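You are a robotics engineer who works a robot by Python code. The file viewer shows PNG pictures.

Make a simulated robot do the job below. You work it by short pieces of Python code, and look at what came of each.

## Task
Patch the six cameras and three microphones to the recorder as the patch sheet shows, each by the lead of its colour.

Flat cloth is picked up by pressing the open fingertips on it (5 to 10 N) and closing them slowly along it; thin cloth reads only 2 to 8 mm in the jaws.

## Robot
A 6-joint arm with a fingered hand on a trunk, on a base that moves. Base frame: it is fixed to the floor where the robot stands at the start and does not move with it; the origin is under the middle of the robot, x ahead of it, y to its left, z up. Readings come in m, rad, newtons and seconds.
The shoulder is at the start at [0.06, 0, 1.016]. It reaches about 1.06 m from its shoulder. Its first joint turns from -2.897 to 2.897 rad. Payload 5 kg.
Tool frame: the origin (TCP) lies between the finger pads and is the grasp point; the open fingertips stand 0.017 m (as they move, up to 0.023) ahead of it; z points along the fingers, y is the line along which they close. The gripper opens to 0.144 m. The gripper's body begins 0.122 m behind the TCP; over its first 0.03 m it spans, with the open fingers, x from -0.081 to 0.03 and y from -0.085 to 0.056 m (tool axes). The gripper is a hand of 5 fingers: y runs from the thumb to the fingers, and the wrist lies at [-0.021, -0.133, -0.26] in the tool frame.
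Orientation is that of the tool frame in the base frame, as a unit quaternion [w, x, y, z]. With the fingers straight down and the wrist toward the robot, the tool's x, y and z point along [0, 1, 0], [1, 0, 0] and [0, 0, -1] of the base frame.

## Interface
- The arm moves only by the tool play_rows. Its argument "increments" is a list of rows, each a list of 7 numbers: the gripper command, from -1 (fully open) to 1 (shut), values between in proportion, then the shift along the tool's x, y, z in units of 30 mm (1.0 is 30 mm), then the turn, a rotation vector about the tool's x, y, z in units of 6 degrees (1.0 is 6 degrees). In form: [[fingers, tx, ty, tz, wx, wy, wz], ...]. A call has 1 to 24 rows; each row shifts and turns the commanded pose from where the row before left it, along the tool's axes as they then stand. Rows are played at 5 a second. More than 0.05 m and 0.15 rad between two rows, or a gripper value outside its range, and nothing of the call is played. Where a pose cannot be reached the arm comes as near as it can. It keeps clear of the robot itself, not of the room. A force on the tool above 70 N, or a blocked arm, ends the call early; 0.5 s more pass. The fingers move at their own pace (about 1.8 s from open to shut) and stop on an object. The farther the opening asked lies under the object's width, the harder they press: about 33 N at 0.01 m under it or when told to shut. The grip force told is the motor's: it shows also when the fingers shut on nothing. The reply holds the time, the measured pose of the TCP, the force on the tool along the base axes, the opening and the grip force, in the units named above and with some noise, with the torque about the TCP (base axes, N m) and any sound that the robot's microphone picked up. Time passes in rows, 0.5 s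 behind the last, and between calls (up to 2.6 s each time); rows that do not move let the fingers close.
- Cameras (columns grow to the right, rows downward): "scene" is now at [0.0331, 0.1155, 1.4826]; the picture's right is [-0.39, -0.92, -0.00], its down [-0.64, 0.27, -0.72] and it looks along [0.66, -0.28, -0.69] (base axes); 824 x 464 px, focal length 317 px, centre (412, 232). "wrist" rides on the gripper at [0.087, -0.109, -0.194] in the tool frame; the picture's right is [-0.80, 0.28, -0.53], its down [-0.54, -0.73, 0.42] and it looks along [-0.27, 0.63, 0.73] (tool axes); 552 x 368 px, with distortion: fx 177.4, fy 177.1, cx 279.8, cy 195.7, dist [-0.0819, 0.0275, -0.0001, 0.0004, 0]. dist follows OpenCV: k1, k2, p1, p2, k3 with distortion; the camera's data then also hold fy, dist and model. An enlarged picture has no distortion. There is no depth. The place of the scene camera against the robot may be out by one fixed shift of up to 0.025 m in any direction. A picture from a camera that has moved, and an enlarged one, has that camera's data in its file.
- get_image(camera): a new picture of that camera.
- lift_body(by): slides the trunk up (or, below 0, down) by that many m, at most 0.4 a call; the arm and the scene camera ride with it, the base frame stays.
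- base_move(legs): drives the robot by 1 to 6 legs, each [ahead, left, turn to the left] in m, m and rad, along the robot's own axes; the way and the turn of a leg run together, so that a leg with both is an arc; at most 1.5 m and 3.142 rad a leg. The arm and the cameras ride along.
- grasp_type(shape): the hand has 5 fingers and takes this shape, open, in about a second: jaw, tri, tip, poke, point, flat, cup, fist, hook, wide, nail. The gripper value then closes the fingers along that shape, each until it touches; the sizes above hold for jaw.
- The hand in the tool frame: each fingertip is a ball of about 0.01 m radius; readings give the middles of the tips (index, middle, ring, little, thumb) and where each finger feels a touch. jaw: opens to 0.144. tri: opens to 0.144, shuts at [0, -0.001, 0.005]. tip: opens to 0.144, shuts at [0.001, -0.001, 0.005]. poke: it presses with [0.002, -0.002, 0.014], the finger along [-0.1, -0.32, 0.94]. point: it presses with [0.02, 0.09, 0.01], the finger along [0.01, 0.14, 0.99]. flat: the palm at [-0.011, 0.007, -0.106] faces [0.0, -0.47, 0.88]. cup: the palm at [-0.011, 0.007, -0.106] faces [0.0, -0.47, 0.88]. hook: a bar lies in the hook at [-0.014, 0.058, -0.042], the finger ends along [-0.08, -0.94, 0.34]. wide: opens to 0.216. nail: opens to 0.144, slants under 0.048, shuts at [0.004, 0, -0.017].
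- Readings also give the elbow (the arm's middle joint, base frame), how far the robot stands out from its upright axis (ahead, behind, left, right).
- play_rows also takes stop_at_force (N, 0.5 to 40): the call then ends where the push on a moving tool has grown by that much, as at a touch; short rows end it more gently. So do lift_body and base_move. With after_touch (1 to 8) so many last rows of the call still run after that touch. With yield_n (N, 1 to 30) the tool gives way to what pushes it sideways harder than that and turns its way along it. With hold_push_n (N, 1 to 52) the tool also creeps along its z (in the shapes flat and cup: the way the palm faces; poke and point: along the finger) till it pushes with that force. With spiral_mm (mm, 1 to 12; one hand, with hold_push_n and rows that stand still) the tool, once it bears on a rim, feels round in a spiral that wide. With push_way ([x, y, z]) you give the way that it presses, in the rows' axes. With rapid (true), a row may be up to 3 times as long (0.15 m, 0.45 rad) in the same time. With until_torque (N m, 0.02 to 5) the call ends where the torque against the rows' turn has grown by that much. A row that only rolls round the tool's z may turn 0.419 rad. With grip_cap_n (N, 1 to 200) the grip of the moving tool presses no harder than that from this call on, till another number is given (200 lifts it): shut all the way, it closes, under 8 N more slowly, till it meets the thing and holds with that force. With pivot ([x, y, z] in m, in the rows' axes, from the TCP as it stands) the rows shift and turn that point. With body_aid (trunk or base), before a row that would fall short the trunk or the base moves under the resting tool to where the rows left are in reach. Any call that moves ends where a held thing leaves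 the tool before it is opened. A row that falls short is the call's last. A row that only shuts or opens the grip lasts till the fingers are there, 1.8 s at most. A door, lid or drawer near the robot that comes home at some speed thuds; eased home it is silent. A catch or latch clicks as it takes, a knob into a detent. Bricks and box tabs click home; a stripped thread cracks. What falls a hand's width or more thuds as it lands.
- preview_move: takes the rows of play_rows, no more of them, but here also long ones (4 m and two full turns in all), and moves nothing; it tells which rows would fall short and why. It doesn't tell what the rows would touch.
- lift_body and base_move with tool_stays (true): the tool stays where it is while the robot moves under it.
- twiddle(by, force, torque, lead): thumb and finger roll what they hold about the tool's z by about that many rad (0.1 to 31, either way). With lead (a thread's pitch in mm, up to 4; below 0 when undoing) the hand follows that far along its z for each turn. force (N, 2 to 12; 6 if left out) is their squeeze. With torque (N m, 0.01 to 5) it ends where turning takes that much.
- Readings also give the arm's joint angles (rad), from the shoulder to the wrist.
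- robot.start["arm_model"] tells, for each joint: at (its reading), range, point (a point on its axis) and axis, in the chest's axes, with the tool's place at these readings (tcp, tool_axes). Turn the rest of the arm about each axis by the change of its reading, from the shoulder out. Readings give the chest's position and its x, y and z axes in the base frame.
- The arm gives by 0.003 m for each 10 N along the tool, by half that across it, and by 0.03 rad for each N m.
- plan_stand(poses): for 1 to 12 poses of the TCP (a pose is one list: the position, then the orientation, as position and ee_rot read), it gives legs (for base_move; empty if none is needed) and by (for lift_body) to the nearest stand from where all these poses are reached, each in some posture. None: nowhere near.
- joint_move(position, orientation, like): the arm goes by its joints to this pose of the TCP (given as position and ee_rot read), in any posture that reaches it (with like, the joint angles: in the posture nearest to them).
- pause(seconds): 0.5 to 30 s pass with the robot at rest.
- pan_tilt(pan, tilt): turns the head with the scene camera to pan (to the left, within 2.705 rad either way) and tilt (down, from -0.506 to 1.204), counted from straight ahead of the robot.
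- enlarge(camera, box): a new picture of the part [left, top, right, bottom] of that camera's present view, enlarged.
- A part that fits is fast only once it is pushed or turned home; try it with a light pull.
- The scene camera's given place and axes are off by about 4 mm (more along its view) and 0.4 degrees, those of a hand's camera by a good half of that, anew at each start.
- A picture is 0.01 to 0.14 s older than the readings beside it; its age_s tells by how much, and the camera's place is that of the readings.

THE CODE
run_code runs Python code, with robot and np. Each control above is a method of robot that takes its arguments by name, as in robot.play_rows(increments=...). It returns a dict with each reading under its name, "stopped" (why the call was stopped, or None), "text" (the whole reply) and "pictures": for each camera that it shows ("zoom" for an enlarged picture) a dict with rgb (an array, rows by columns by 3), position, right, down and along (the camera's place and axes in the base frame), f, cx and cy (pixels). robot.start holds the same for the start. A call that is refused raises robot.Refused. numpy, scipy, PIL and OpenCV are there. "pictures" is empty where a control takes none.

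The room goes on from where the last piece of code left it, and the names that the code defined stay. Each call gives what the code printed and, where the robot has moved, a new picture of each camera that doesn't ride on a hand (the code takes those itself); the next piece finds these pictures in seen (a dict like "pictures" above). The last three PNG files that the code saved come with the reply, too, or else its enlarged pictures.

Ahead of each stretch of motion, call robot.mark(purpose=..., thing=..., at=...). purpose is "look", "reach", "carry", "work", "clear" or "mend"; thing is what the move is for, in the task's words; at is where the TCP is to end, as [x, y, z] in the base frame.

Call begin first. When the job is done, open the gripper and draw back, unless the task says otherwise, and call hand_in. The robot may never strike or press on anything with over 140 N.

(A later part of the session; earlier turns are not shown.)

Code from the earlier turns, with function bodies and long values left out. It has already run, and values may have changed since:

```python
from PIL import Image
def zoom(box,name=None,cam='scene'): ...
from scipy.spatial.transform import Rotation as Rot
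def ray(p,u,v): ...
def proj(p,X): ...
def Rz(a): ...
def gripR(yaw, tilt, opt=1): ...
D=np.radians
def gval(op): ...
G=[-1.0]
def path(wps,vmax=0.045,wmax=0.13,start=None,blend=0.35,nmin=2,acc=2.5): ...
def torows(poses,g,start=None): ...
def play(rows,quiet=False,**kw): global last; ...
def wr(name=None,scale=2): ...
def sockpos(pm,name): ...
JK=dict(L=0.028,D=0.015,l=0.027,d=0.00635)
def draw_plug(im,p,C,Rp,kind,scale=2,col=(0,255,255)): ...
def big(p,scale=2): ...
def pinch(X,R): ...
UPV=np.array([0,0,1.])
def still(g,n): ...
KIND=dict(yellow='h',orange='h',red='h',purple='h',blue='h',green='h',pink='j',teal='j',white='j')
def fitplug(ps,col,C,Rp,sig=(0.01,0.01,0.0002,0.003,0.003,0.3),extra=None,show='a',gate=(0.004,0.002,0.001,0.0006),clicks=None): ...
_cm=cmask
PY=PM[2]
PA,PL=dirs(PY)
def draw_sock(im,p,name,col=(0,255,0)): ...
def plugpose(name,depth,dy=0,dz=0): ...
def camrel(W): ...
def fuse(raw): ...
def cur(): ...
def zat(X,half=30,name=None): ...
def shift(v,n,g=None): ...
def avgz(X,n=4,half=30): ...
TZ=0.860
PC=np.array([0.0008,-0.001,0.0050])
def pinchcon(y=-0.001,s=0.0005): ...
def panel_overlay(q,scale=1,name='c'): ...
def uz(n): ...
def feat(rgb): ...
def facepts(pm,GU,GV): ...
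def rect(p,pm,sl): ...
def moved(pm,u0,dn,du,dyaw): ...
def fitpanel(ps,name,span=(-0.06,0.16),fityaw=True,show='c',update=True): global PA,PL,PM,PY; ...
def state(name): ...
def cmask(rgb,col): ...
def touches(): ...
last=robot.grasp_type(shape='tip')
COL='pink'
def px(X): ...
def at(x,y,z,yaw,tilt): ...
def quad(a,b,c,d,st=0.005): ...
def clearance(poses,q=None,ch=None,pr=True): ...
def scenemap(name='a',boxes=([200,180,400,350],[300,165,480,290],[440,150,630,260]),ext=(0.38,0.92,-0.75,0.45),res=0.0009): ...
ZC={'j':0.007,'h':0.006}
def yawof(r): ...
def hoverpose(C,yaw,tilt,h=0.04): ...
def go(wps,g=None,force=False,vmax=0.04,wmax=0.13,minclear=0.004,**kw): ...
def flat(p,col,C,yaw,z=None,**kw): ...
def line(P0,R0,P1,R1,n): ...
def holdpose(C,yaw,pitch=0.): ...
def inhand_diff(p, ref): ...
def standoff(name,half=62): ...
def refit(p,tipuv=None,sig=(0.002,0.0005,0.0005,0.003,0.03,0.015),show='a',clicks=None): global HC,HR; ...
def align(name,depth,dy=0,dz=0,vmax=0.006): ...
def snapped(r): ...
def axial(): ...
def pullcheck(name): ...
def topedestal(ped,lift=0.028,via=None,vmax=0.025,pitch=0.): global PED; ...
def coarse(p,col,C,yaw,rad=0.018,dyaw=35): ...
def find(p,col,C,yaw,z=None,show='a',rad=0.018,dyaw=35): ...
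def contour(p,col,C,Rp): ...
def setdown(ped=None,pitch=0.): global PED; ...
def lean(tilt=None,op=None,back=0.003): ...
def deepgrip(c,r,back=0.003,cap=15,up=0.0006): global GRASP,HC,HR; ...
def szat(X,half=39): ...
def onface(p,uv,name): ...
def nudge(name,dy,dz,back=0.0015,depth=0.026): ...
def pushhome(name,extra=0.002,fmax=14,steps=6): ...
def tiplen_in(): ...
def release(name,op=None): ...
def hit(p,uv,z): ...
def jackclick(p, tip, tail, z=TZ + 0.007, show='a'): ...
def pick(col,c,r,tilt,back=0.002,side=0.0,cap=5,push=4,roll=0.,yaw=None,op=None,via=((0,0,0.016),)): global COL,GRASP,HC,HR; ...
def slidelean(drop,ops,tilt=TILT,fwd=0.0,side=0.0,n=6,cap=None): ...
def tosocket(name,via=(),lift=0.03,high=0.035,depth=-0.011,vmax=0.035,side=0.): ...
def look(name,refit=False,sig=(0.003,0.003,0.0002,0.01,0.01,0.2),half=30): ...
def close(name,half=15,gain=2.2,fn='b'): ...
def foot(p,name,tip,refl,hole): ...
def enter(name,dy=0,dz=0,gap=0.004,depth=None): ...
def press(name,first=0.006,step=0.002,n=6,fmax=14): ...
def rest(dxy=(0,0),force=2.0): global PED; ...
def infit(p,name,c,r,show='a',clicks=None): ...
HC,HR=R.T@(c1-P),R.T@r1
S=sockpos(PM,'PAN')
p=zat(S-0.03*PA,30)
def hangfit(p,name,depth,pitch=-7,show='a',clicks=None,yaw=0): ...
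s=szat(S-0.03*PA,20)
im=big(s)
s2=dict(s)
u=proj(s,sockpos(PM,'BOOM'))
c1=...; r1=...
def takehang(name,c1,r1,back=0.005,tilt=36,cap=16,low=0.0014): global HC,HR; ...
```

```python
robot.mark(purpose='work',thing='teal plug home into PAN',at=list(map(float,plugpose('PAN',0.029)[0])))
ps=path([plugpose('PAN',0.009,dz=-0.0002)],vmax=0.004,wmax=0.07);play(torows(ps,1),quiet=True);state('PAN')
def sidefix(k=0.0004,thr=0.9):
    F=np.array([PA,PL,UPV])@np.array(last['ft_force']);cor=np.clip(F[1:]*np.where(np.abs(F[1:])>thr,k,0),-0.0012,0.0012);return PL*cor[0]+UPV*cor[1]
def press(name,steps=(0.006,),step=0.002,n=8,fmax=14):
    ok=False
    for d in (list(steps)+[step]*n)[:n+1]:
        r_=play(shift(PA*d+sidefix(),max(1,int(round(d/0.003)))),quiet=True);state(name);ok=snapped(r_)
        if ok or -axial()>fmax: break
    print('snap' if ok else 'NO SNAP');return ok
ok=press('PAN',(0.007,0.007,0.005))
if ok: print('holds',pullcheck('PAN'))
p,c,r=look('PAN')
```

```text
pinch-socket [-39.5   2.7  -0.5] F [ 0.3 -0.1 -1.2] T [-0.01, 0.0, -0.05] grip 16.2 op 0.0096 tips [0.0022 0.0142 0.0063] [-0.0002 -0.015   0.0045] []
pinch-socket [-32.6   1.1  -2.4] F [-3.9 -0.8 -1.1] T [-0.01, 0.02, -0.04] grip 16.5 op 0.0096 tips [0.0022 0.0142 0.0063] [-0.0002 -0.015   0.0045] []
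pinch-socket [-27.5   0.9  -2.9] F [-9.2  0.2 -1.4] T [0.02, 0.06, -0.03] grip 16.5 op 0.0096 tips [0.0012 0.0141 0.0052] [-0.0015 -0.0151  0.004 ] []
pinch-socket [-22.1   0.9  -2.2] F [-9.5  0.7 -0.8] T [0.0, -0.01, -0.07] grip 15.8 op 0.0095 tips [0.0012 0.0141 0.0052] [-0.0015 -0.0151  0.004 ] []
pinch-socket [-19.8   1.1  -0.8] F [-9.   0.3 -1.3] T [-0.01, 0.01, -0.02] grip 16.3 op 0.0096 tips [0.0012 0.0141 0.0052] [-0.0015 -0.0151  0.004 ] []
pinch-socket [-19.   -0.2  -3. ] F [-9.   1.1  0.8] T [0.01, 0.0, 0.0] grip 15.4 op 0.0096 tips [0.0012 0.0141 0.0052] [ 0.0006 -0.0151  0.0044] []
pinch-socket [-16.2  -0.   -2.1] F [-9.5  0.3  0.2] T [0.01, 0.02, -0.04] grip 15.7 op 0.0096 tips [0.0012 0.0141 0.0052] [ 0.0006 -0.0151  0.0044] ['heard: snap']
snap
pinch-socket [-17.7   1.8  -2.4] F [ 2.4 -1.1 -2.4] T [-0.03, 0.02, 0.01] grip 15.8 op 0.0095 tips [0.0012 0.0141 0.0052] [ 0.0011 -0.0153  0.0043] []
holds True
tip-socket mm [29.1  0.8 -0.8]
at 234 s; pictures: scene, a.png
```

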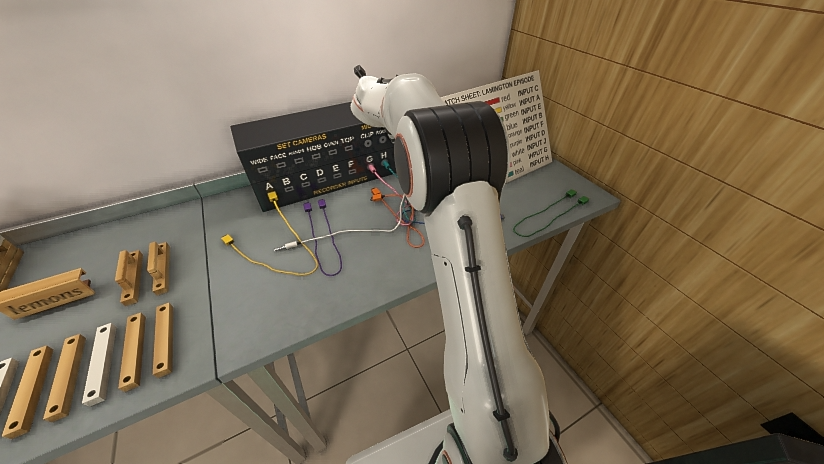

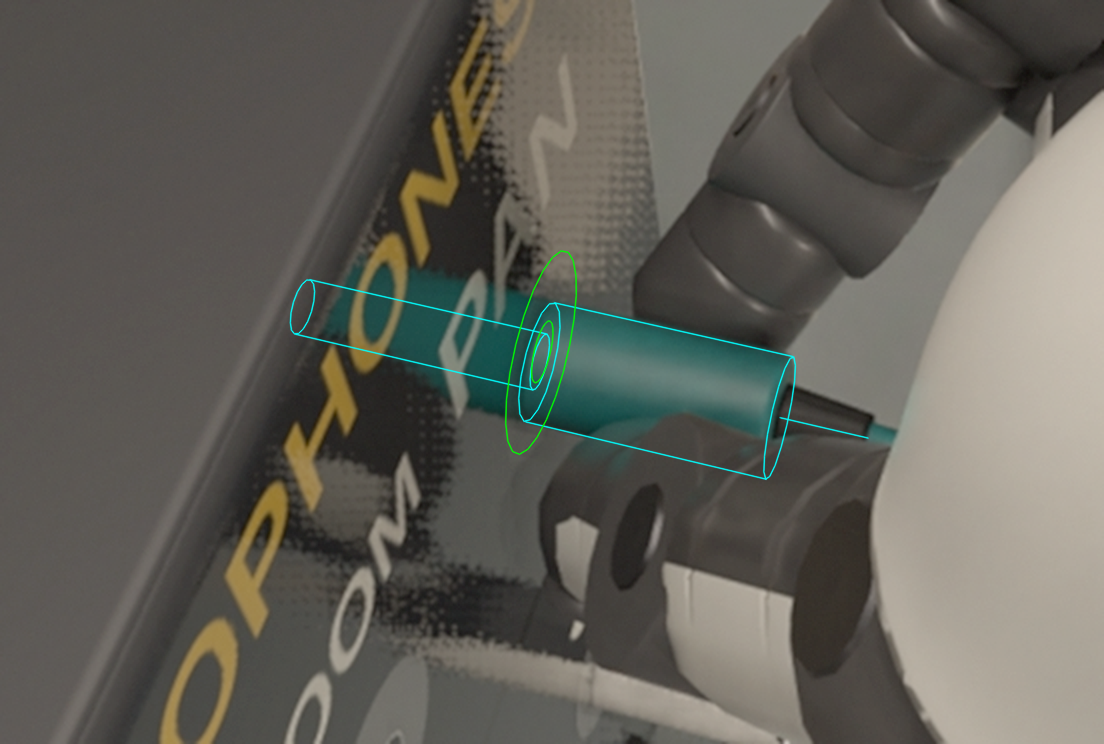

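```python
p=zoom([335,165,465,238+20],'a');p=zoom([215,190,365,285],'b')
```

```text
at 234 s; pictures: a.png, b.png
```

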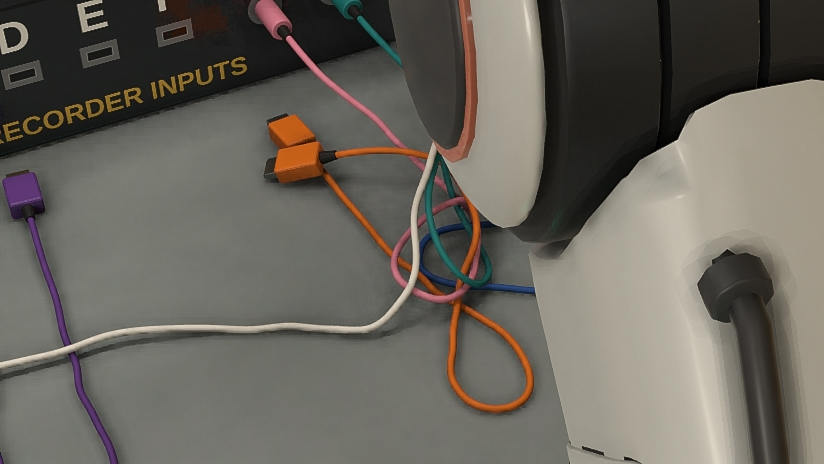

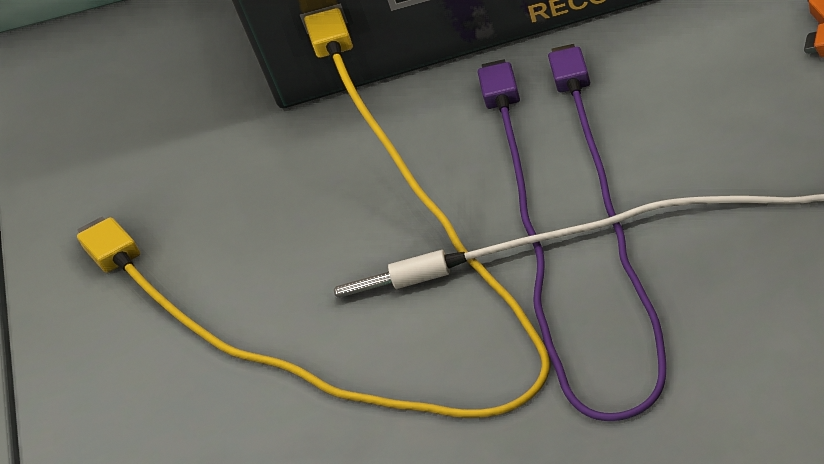

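```python
s=szat(np.array([0.75,-0.06,TZ+0.02]),20);Image.fromarray(big(s)).save('a.png');sO=s
pw=wr('b')
```

```text
at 234 s; pictures: a.png, b.png
```

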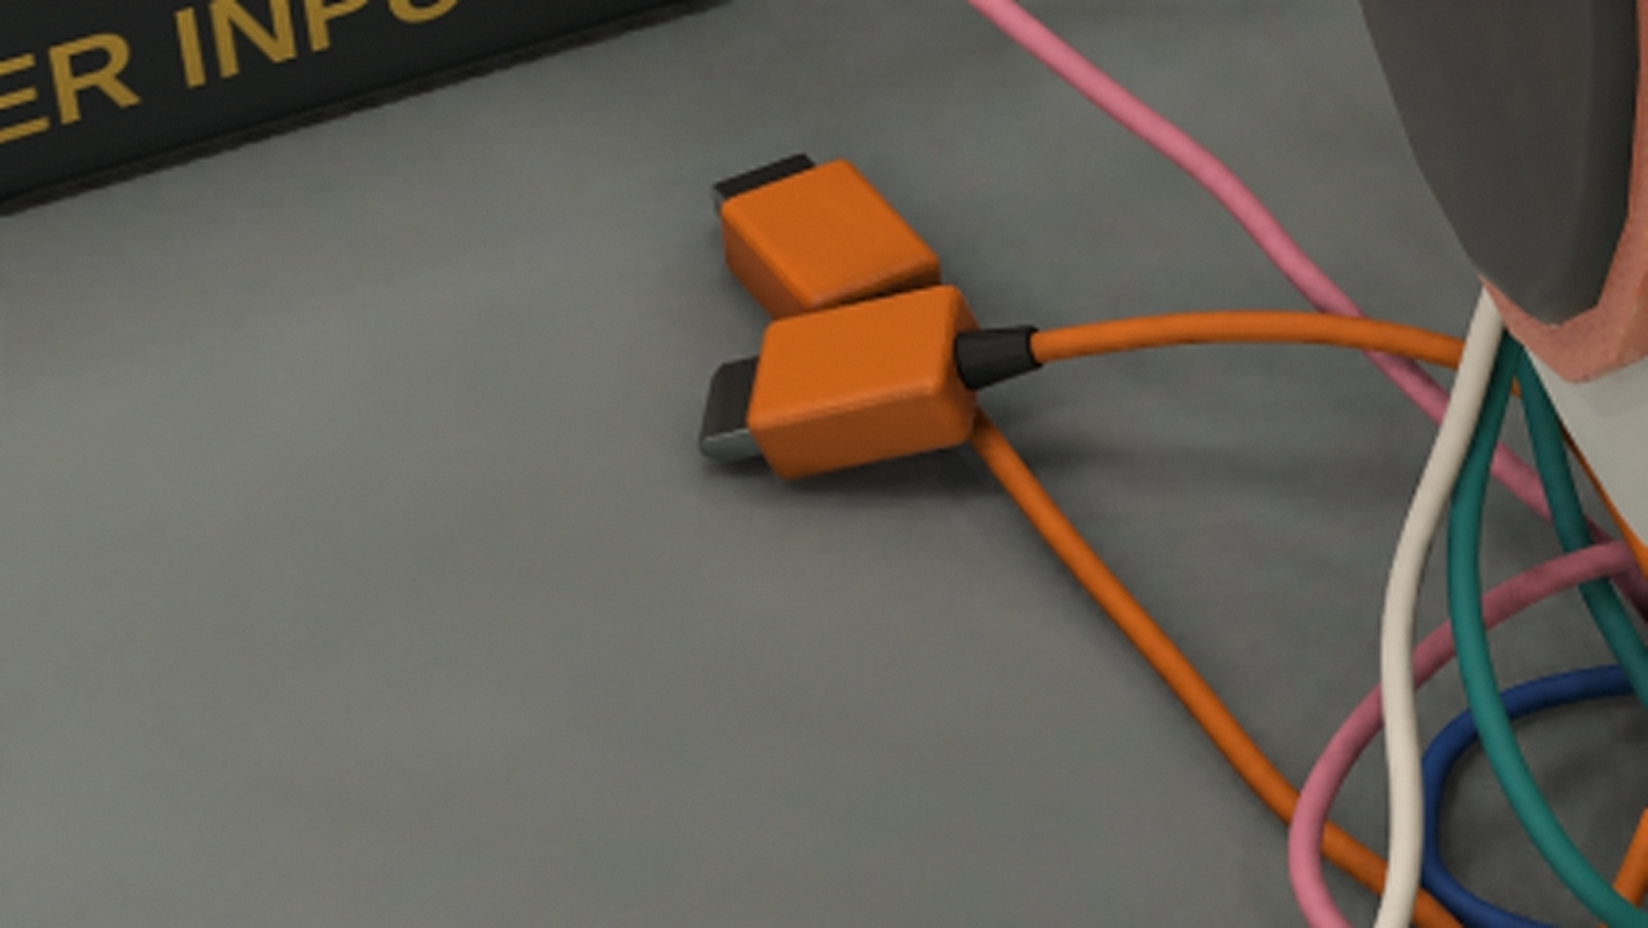

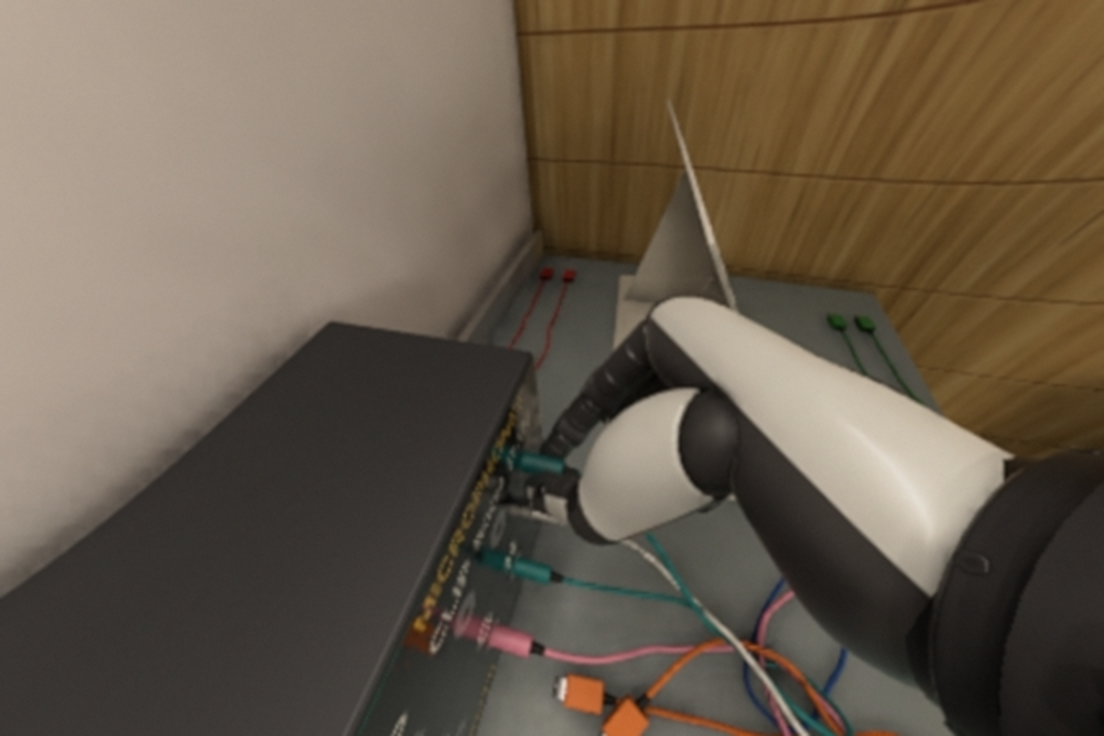

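```python
pw=zat(np.array([0.77,-0.05,TZ+0.01]),30);Image.fromarray(big(pw)).save('b.png')
pt=zat(np.array([0.68,-0.12,TZ+0.02]),60);Image.fromarray(big(pt)).save('c.png')
```

```text
at 234 s; pictures: b.png, c.png
```

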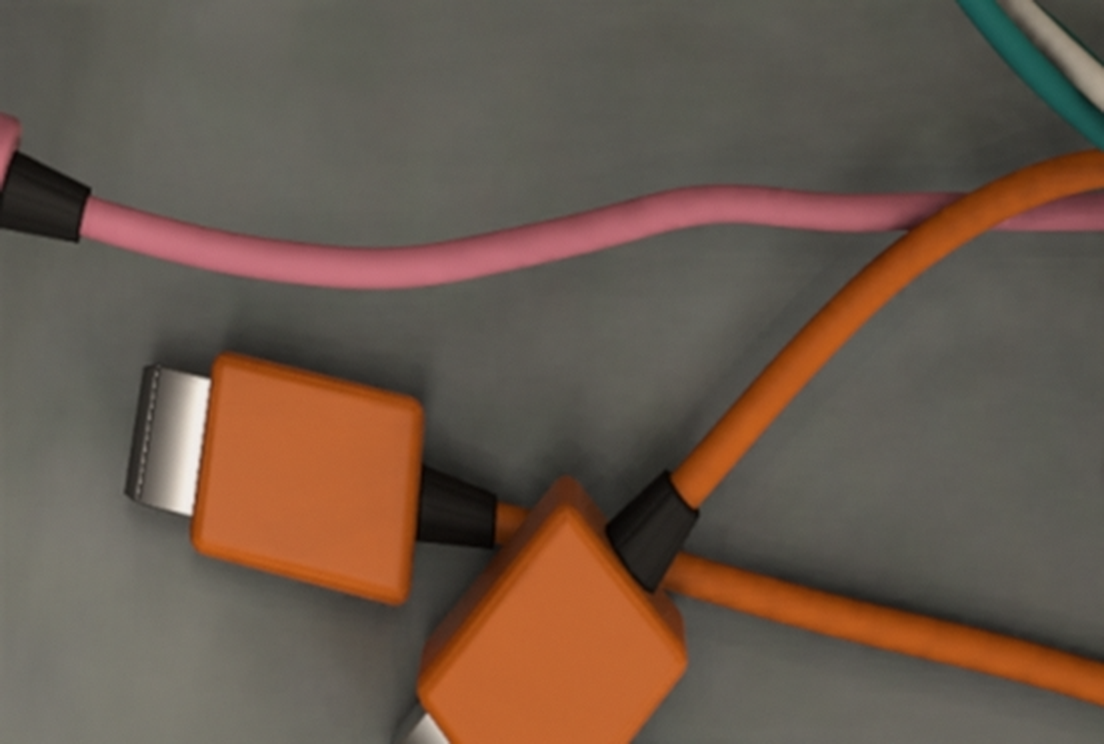

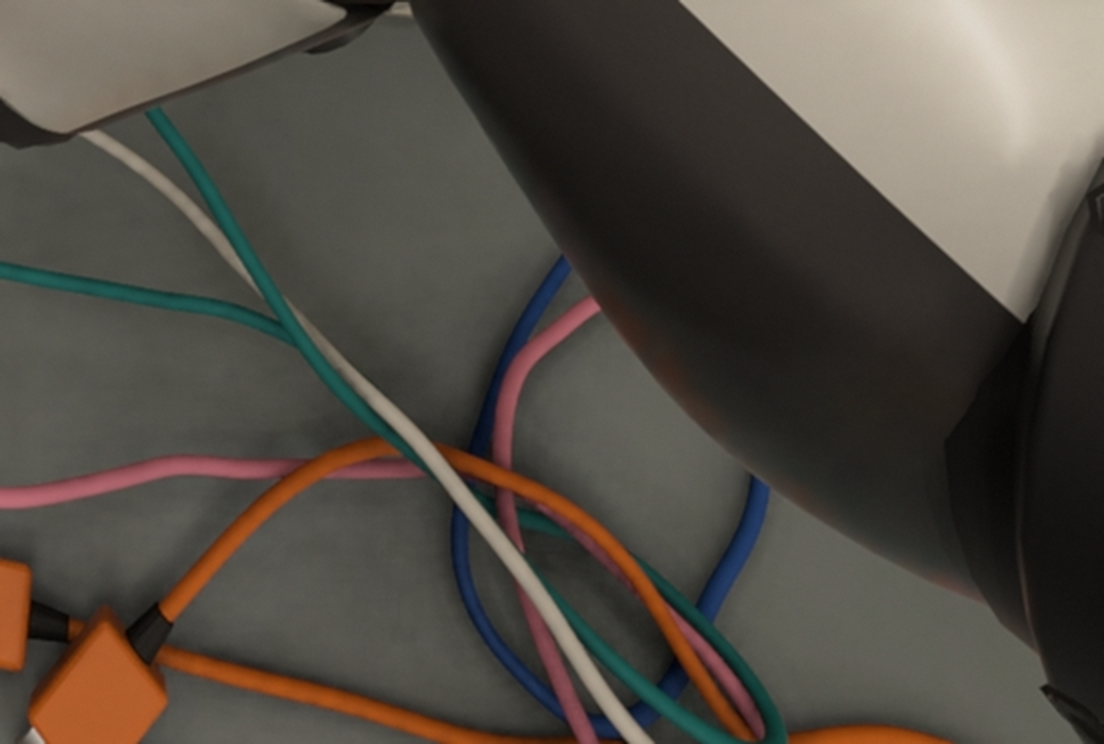

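```python
def tri2(p1,u1,p2,u2):
    o1,d1=ray(p1,u1[0]/2,u1[1]/2);o2,d2=ray(p2,u2[0]/2,u2[1]/2);t=np.linalg.lstsq(np.c_[d1,-d2],o2-o1,rcond=None)[0];a,b=o1+d1*t[0],o2+d2*t[1];return (a+b)/2,np.linalg.norm(a-b)
be=tri2(sO,(1036,346),pw,(685,492));bs=tri2(sO,(960,358),pw,(630,555));print(be,bs)
cR_,rR_=fitplug([pw,sO],'orange',np.array([0.785,-0.055,0.866]),Rz(D(13)),sig=(0.01,0.01,0.005,0.001,0.001,0.3),show=None)
a=(bs[0]-be[0]);a/=np.linalg.norm(a);y0=np.arctan2(a[1],a[0]);r0=Rz(y0)@Rot.from_rotvec([0,-np.arcsin(a[2]),0]).as_matrix()
cO,rO=fitplug([pw,sO],'orange',bs[0]+a*0.0134,r0,sig=(0.01,0.01,0.01,0.3,0.3,0.3),show='ab')
```

```text
(array([ 0.7644, -0.0934,  0.8783]), np.float64(0.0005169444155995206)) (array([ 0.7693, -0.085 ,  0.8755]), np.float64(0.0014642197124406133))
orange centre [ 0.785  -0.0602  0.8664] yaw,pitch(down+),roll [-3.4  0.   0. ] n [0, 58] rms mm [-1.    0.03] moved mm [-1.1 -5.   0.4]
orange centre [ 0.7755 -0.0735  0.8707] yaw,pitch(down+),roll [61.3 18.6 -9.2] n [420, 395] rms mm [0.26 0.26] moved mm [ 0.5  0.4 -0.8]
at 234 s; pictures: a.png, b.png
```

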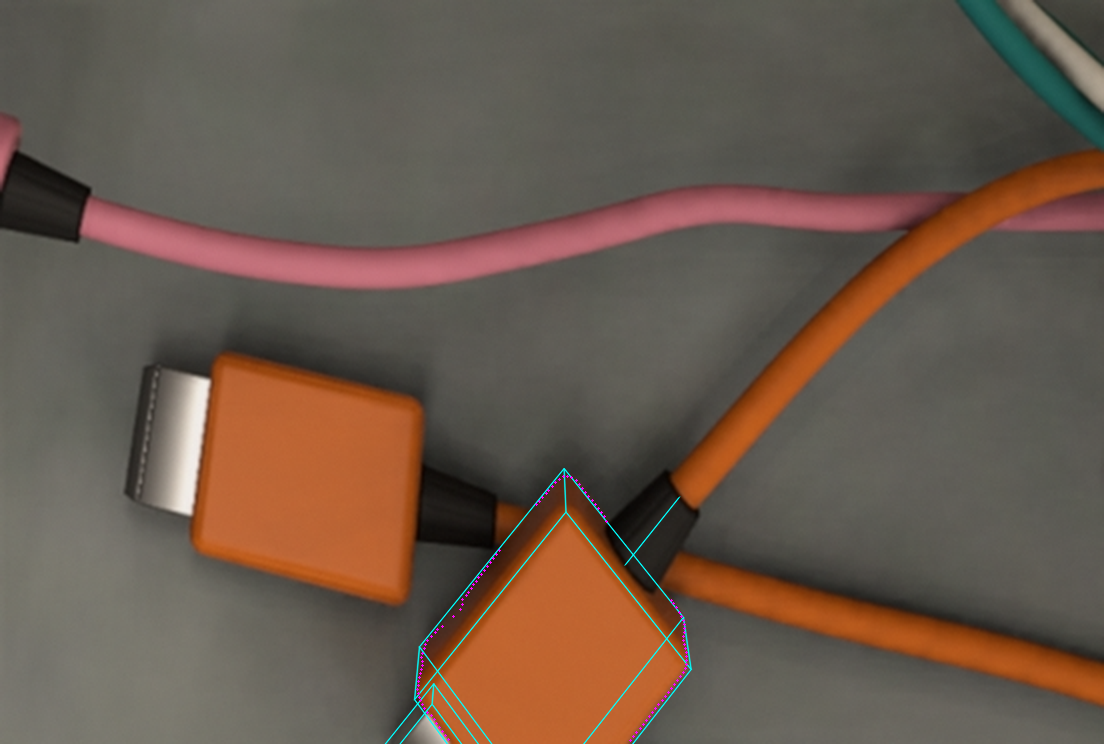

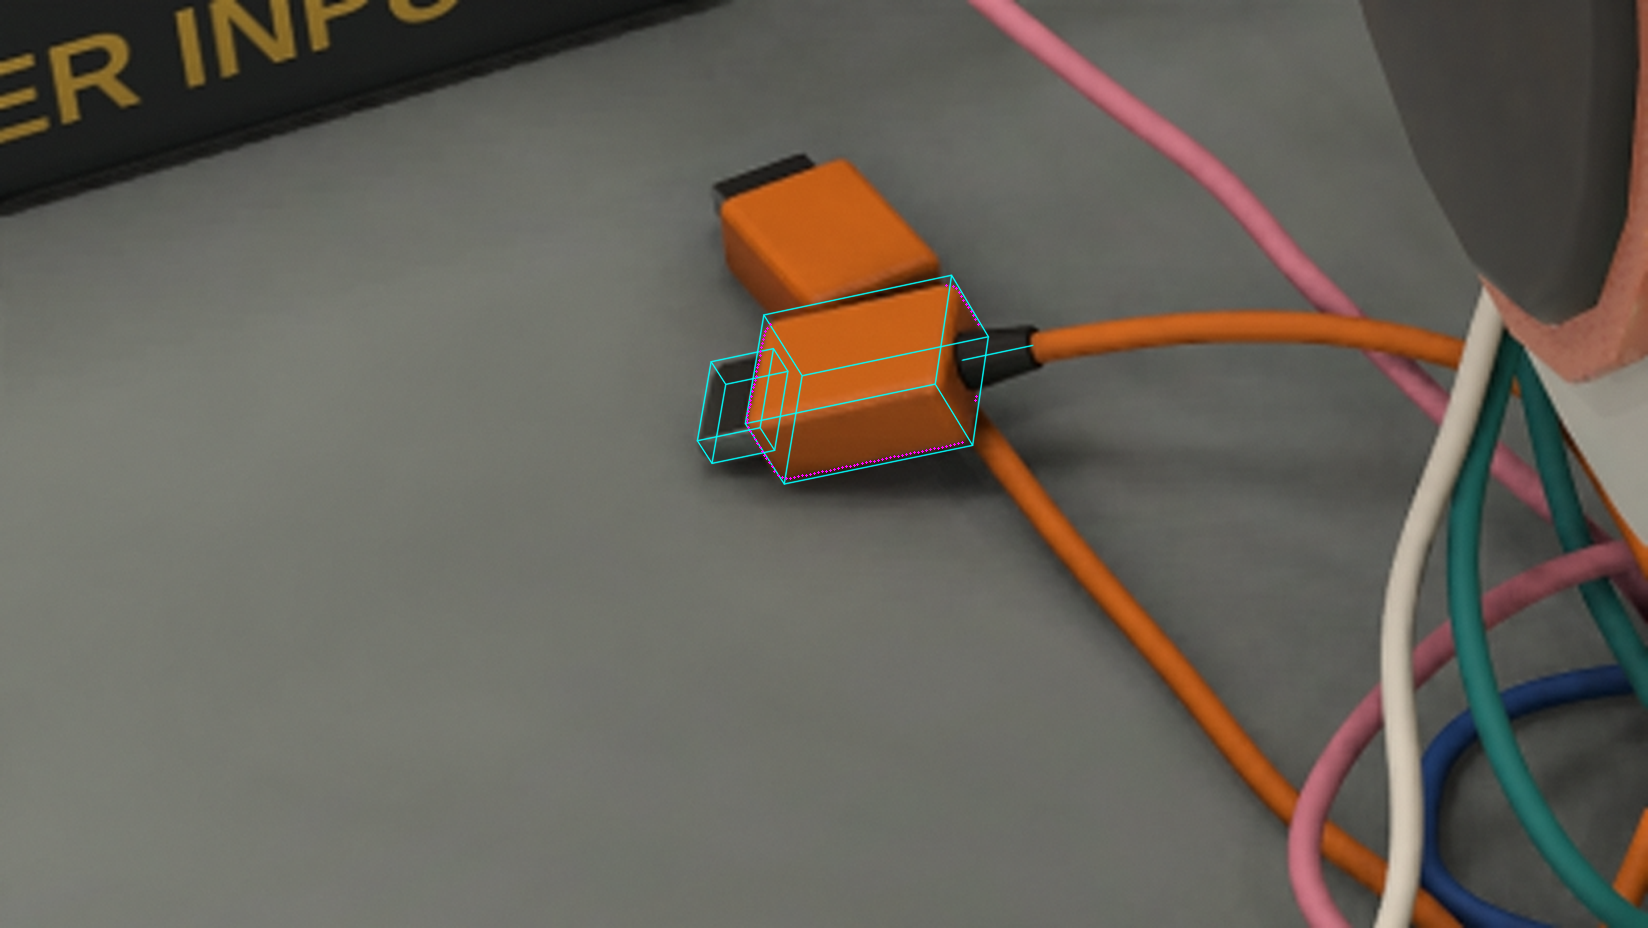

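```python
c0=hit(pw,(310,478),TZ+0.012);c0[2]=TZ+0.006
cR_,rR_=fitplug([pw,sO],'orange',c0,Rz(D(10)),sig=(0.01,0.01,0.002,0.001,0.001,0.3),show=None)
w=release('PAN')
hv=hoverpose(cR_,yawof(rR_),D(18),0.06)
robot.mark(purpose='reach',thing='orange lead, flat plug',at=list(map(float,hv[0])))
r_=go([w,at(0.80,-0.10,1.02,8,26),at(0.78,-0.058,0.975,10,20),hv],g=gval(0.025),quiet=True);print(last['ft_force'])
p=zat(cR_,45);c,r=find(p,'orange',cR_,yawof(rR_),rad=0.006,dyaw=10)
```

```text
orange centre [ 0.8077 -0.0788  0.8655] yaw,pitch(down+),roll [ 9.8 -0.   0. ] n [793, 362] rms mm [0.43 0.12] moved mm [-0.1 -0.1 -0.5]
ikerr 0.0000 maxdj 0.08 q [-0.08  0.51  0.    1.47 -1.09  1.12  1.69] j2min 0.44 {'sheet': (0.023, 'mMCP', 0), 'panel': (0.015, 'itip', 0)}
[0.1, 0.3, -0.6]
   coarse score 0.98 moved mm [ 0.6 -0.4  0. ]
orange centre [ 0.8086 -0.0791  0.866 ] yaw,pitch(down+),roll [ 9.9  0.  -0. ] n [411] rms mm [0.2] moved mm [0.2 0.1 0. ]
at 237 s; pictures: scene, a.png
```

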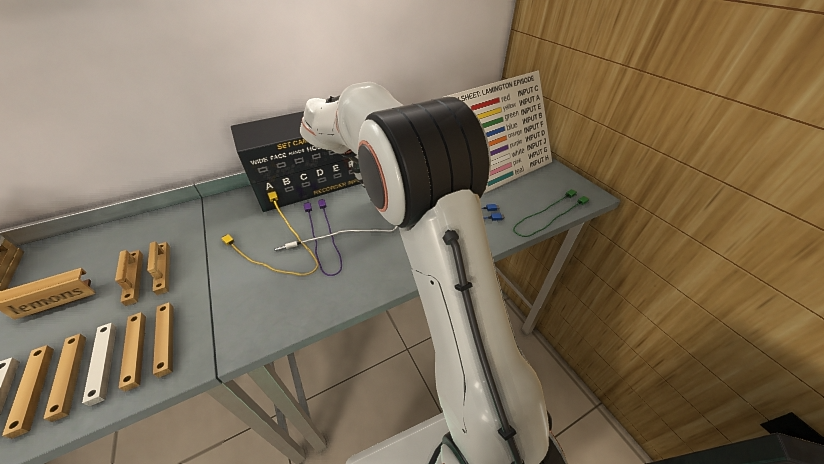

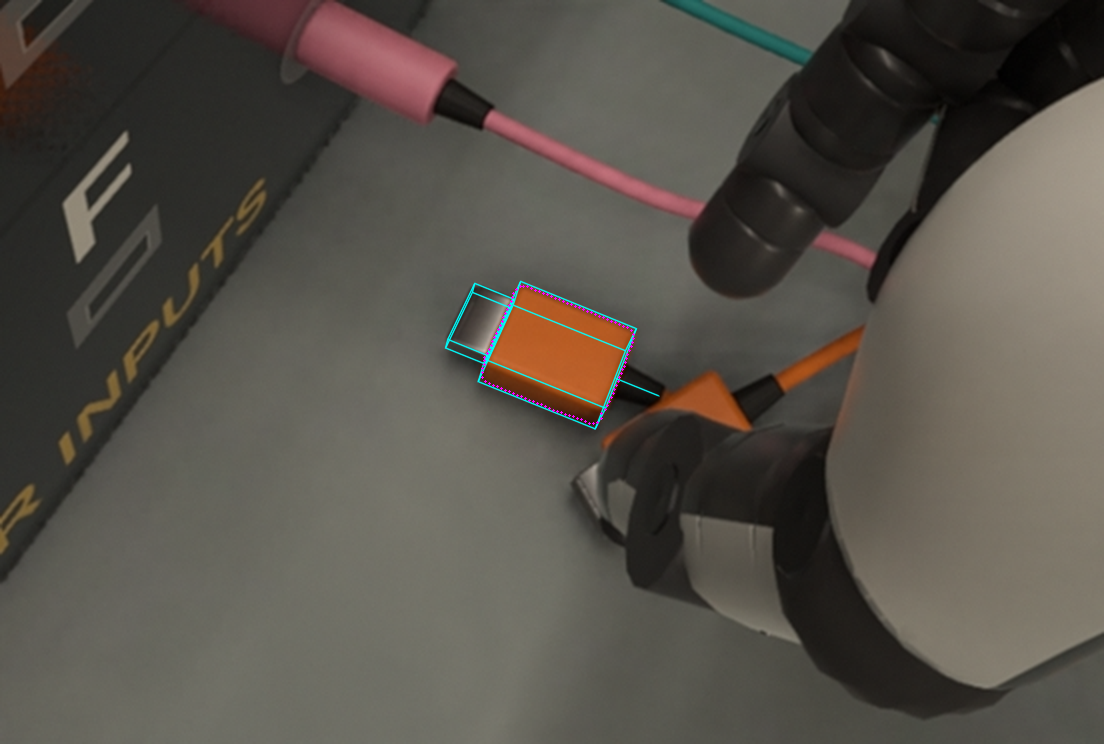

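```python
def cord3d(pa,uvs,pb,col,zr=(0,0.1)):
    m=_cm(big(pb),col)>0;out=[]
    for uv in uvs:
        o,d=ray(pa,uv[0]/2,uv[1]/2);zs=TZ+np.arange(zr[0],zr[1],0.0005);X=o+np.outer((zs-o[2])/d[2],d);U=np.round(proj(pb,X)*2).astype(int)
        k=[i for i,(u,v) in enumerate(U) if 0<=u<m.shape[1] and 0<=v<m.shape[0] and m[v,u]]
        out.append(X[k].mean(0) if k else None);print(uv,out[-1])
    return out
_=cord3d(pw,[(120,222),(250,260),(370,268),(500,250),(620,218),(730,203)],p,'pink')
```

```text
(120, 222) [ 0.8366 -0.0924  0.9137]
(250, 260) [ 0.821  -0.0944  0.9132]
(370, 268) [ 0.8075 -0.0989  0.9083]
(500, 250) None
(620, 218) None
(730, 203) [ 0.7664 -0.122   0.8935]
at 237 s; pictures: none, as the robot has not moved
```

```python
pick('orange',c,r,D(18),back=-0.001,cap=6,via=((-0.004,0.015,0.045),(-0.002,0.014,0.026),(0,0.004,0.013)))
```

```text
ikerr 0.0000 maxdj 0.04 q [-0.05  0.64  0.    1.41 -1.1   1.04  1.75] j2min 0.53 {'panel': (0.045, 'camera', 5), 'table': (0.025, 'iDIP', 5)}
   tips [[0.8125, -0.1049, 0.8736], [0.8032, -0.0564, 0.8759]] touch []
   pinch height 0.0148 xy error [-1.1 -0.8]
t 241.8 | position [0.8063, -0.0808, 0.8792] | ee_rot [-0.013, 0.984, 0.084, 0.156] | ft_force [-1.1, -0.3, 3.9] | ft_torque [0.1, 0.03, 0.02] | opening 0.0126 | finger_force 6.5 | joint angles [-0.052, 0.642, 0.0, 1.41, -1.101, 1.037, 1.756]
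   > mean force: [-1.39, -0.23, 3.66]
   > touch: [[0.0012, 0.0084, 0.0062], -, -, -, [-0.0018, -0.0145, 0.0096]]
   > joints allow a turn about the tool's z of: [1.047, -0.873]
   tips [0.0018, 0.0146, 0.0062] [0.0004, -0.0206, 0.0055] stopped: None
   tips [[0.8124, -0.0946, 0.8739], [0.8049, -0.0601, 0.8741]] touch [(0, [0.8107, -0.0886, 0.8737]), (4, [0.8051, -0.0663, 0.8695])]
   in hand [-0.0017 -0.001   0.0128]
at 242 s; pictures: scene, a.png
```

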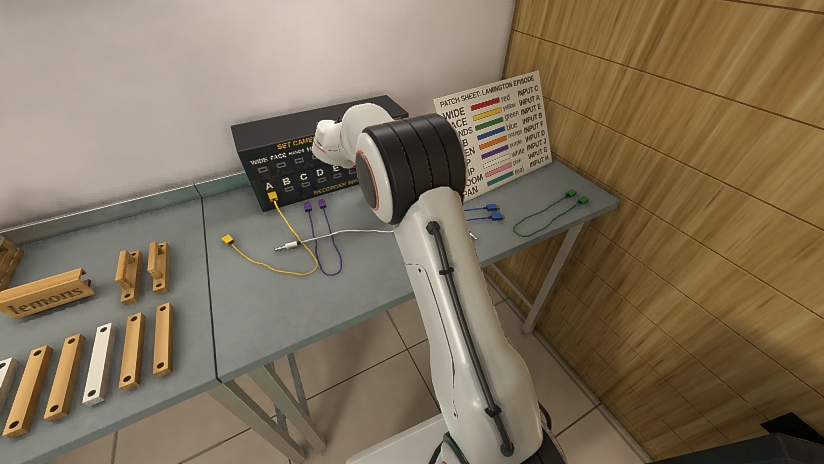

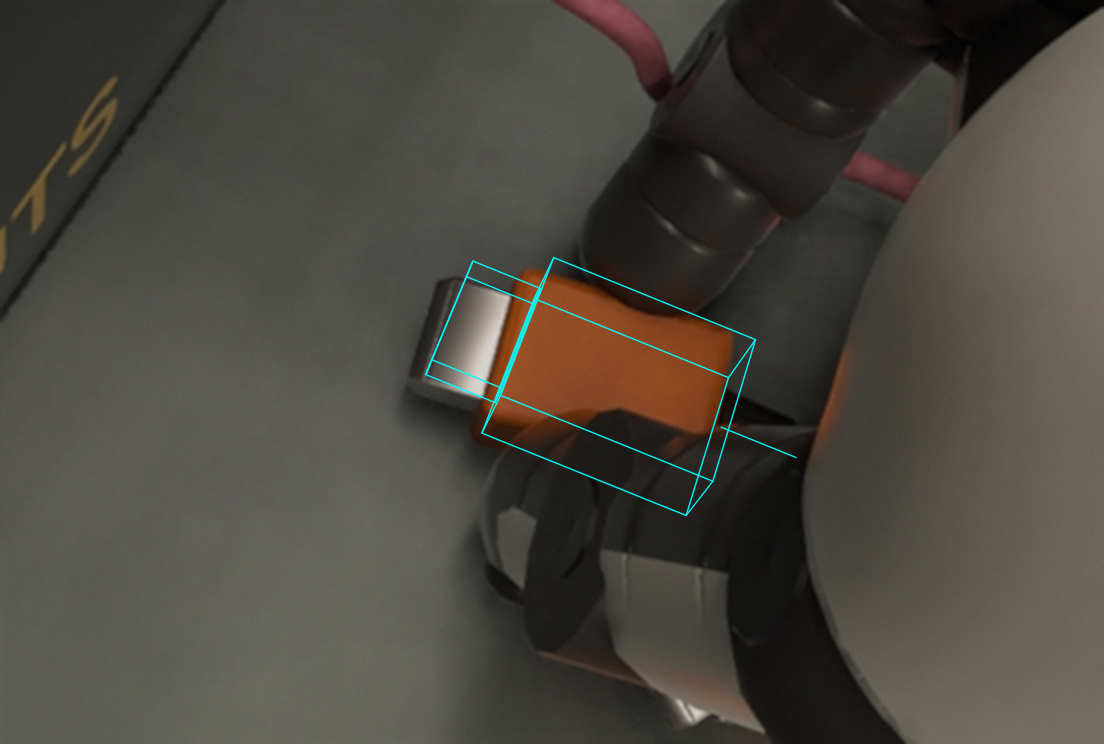

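```python
def park(xy,yaw,via=(),lift=0.02,vmax=0.03):
    P,R=cur();C=np.r_[xy,TZ+ZC[KIND[COL]]];tp=holdpose(C+0.005*UPV,yaw)
    robot.mark(purpose='carry',thing=COL+' plug, laid on free table',at=list(map(float,holdpose(C,yaw)[0])))
    r_=go([(P+lift*UPV,R)]+list(via)+[holdpose(C+0.02*UPV,yaw),tp],vmax=vmax,quiet=True);print(r_['stopped'],last['ft_force']);touches()
    r_=play(shift(-UPV*0.009,4),stop_at_force=2,quiet=True);P,R=cur();print('   down',bool(r_['stopped']),(P+R@HC).round(4));return P+R@HC
P,R=cur()
Cpk=park([0.778,0.03],D(18),via=[(P+np.array([0.002,0.04,0.026]),R)],lift=0.012)
p=zat(Cpk,60);Image.fromarray(big(p)).save('a.png')
```

```text
ikerr 0.0000 maxdj 0.06 q [-0.21  0.55  0.    1.55 -1.12  1.01  1.82] j2min 0.53 {'panel': (0.05, 'camera', 0), 'table': (0.027, 'iDIP', 6)}
None [-0.6, 0.5, -0.1]
   tips [[0.7852, 0.0155, 0.875], [0.7722, 0.0497, 0.8769]] touch [(0, [0.782, 0.0218, 0.8742]), (4, [0.7764, 0.0409, 0.8723])]
   down True [0.7784 0.0301 0.867 ]
at 245 s; pictures: scene, a.png
```

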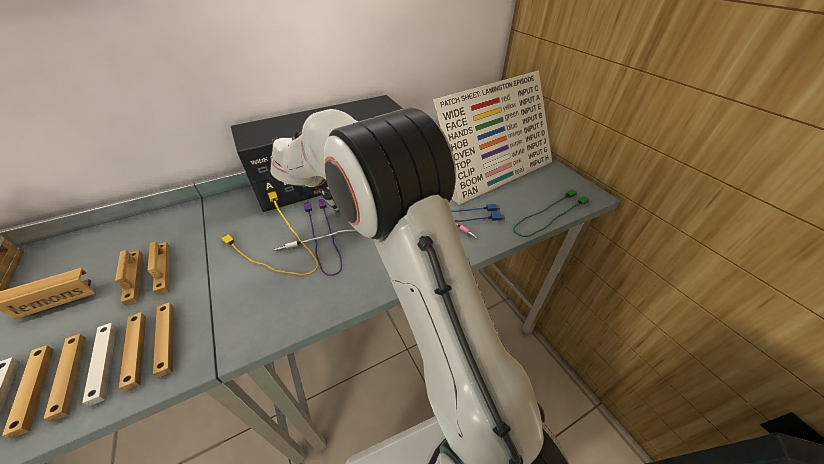

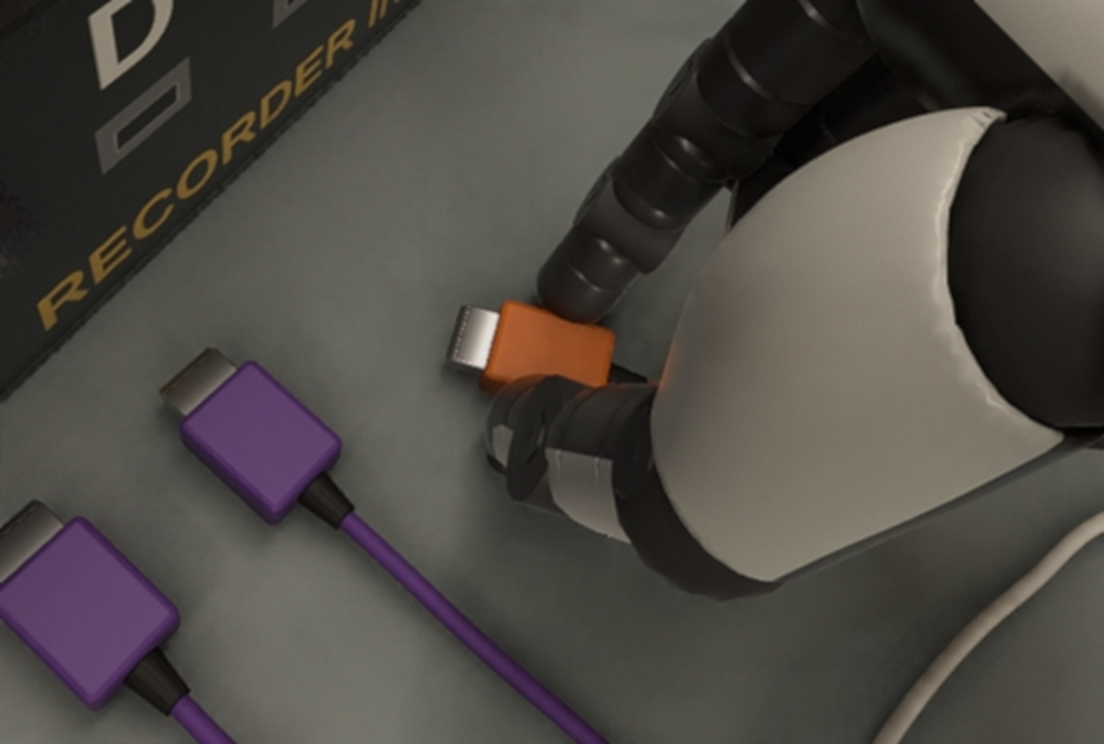

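```python
P,R=cur();robot.mark(purpose='clear',thing='orange plug laid down',at=list(map(float,P+0.03*UPV)))
play(still(gval(0.027),1),quiet=True)
hv=hoverpose(cO,D(52),D(15),0.075)
robot.mark(purpose='reach',thing='orange lead, raised plug',at=list(map(float,hv[0])))
r_=go([(P+0.04*UPV,R),hv],g=gval(0.027),quiet=True);print(last['ft_force'])
p=zat(cO+np.array([0,0.03,0]),70);Image.fromarray(big(p)).save('a.png')
```

```text
ikerr 0.0000 maxdj 0.25 q [ 0.14  0.29  0.    1.73 -0.42  0.52  0.7 ] j2min 0.29 {'table': (0.037, 'iDIP', 0)}
[-0.2, 0.2, 0.7]
at 249 s; pictures: scene, a.png
```

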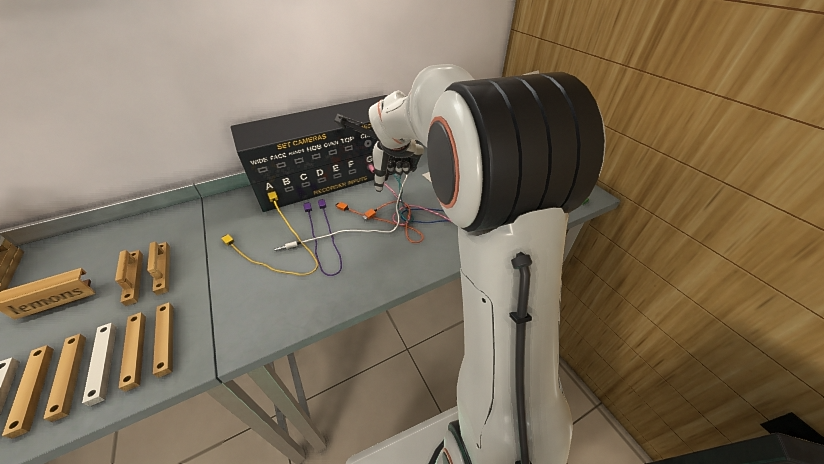

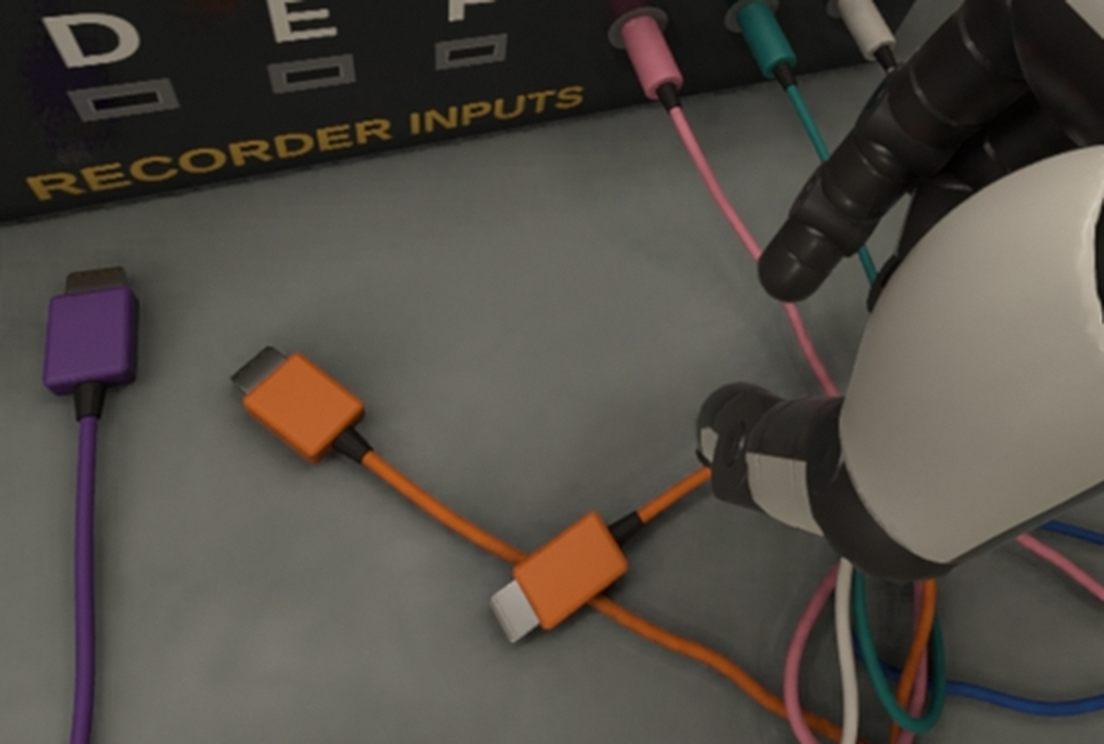

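```python
cL0=hit(p,(570,570),TZ+0.016);cR0=hit(p,(305,403),TZ+0.012);pA=p
s=szat((cL0+cR0)/2,22);pw=zat(cL0,30)
a=hit(p,(517,612),TZ+0.012)-hit(p,(640,520),TZ+0.014);y0=np.arctan2(a[1],a[0]);cL0[2]-=0.006;print(cL0,np.degrees(y0))
cO,rO=fitplug([pw,s],'orange',cL0,Rz(y0),sig=(0.01,0.01,0.01,0.3,0.3,0.3),show='ab',gate=(0.005,0.003,0.001,0.0006))
oR=find(pA,'orange',cR0,D(45),show=None)
```

```text
[ 0.7116 -0.0296  0.87  ] 108.49153505987265
orange centre [ 0.7124 -0.031   0.8702] yaw,pitch(down+),roll [108.1   6.9   1. ] n [544, 429] rms mm [0.36 0.2 ] moved mm [-1.6 -0.3  0.2]
   coarse score 0.96 moved mm [0.9 0.6 0. ]
orange centre [0.7811 0.0336 0.866 ] yaw,pitch(down+),roll [37.7  0.  -0. ] n [213] rms mm [0.15] moved mm [-0.2 -0.2 -0. ]
at 249 s; pictures: a.png, b.png
```

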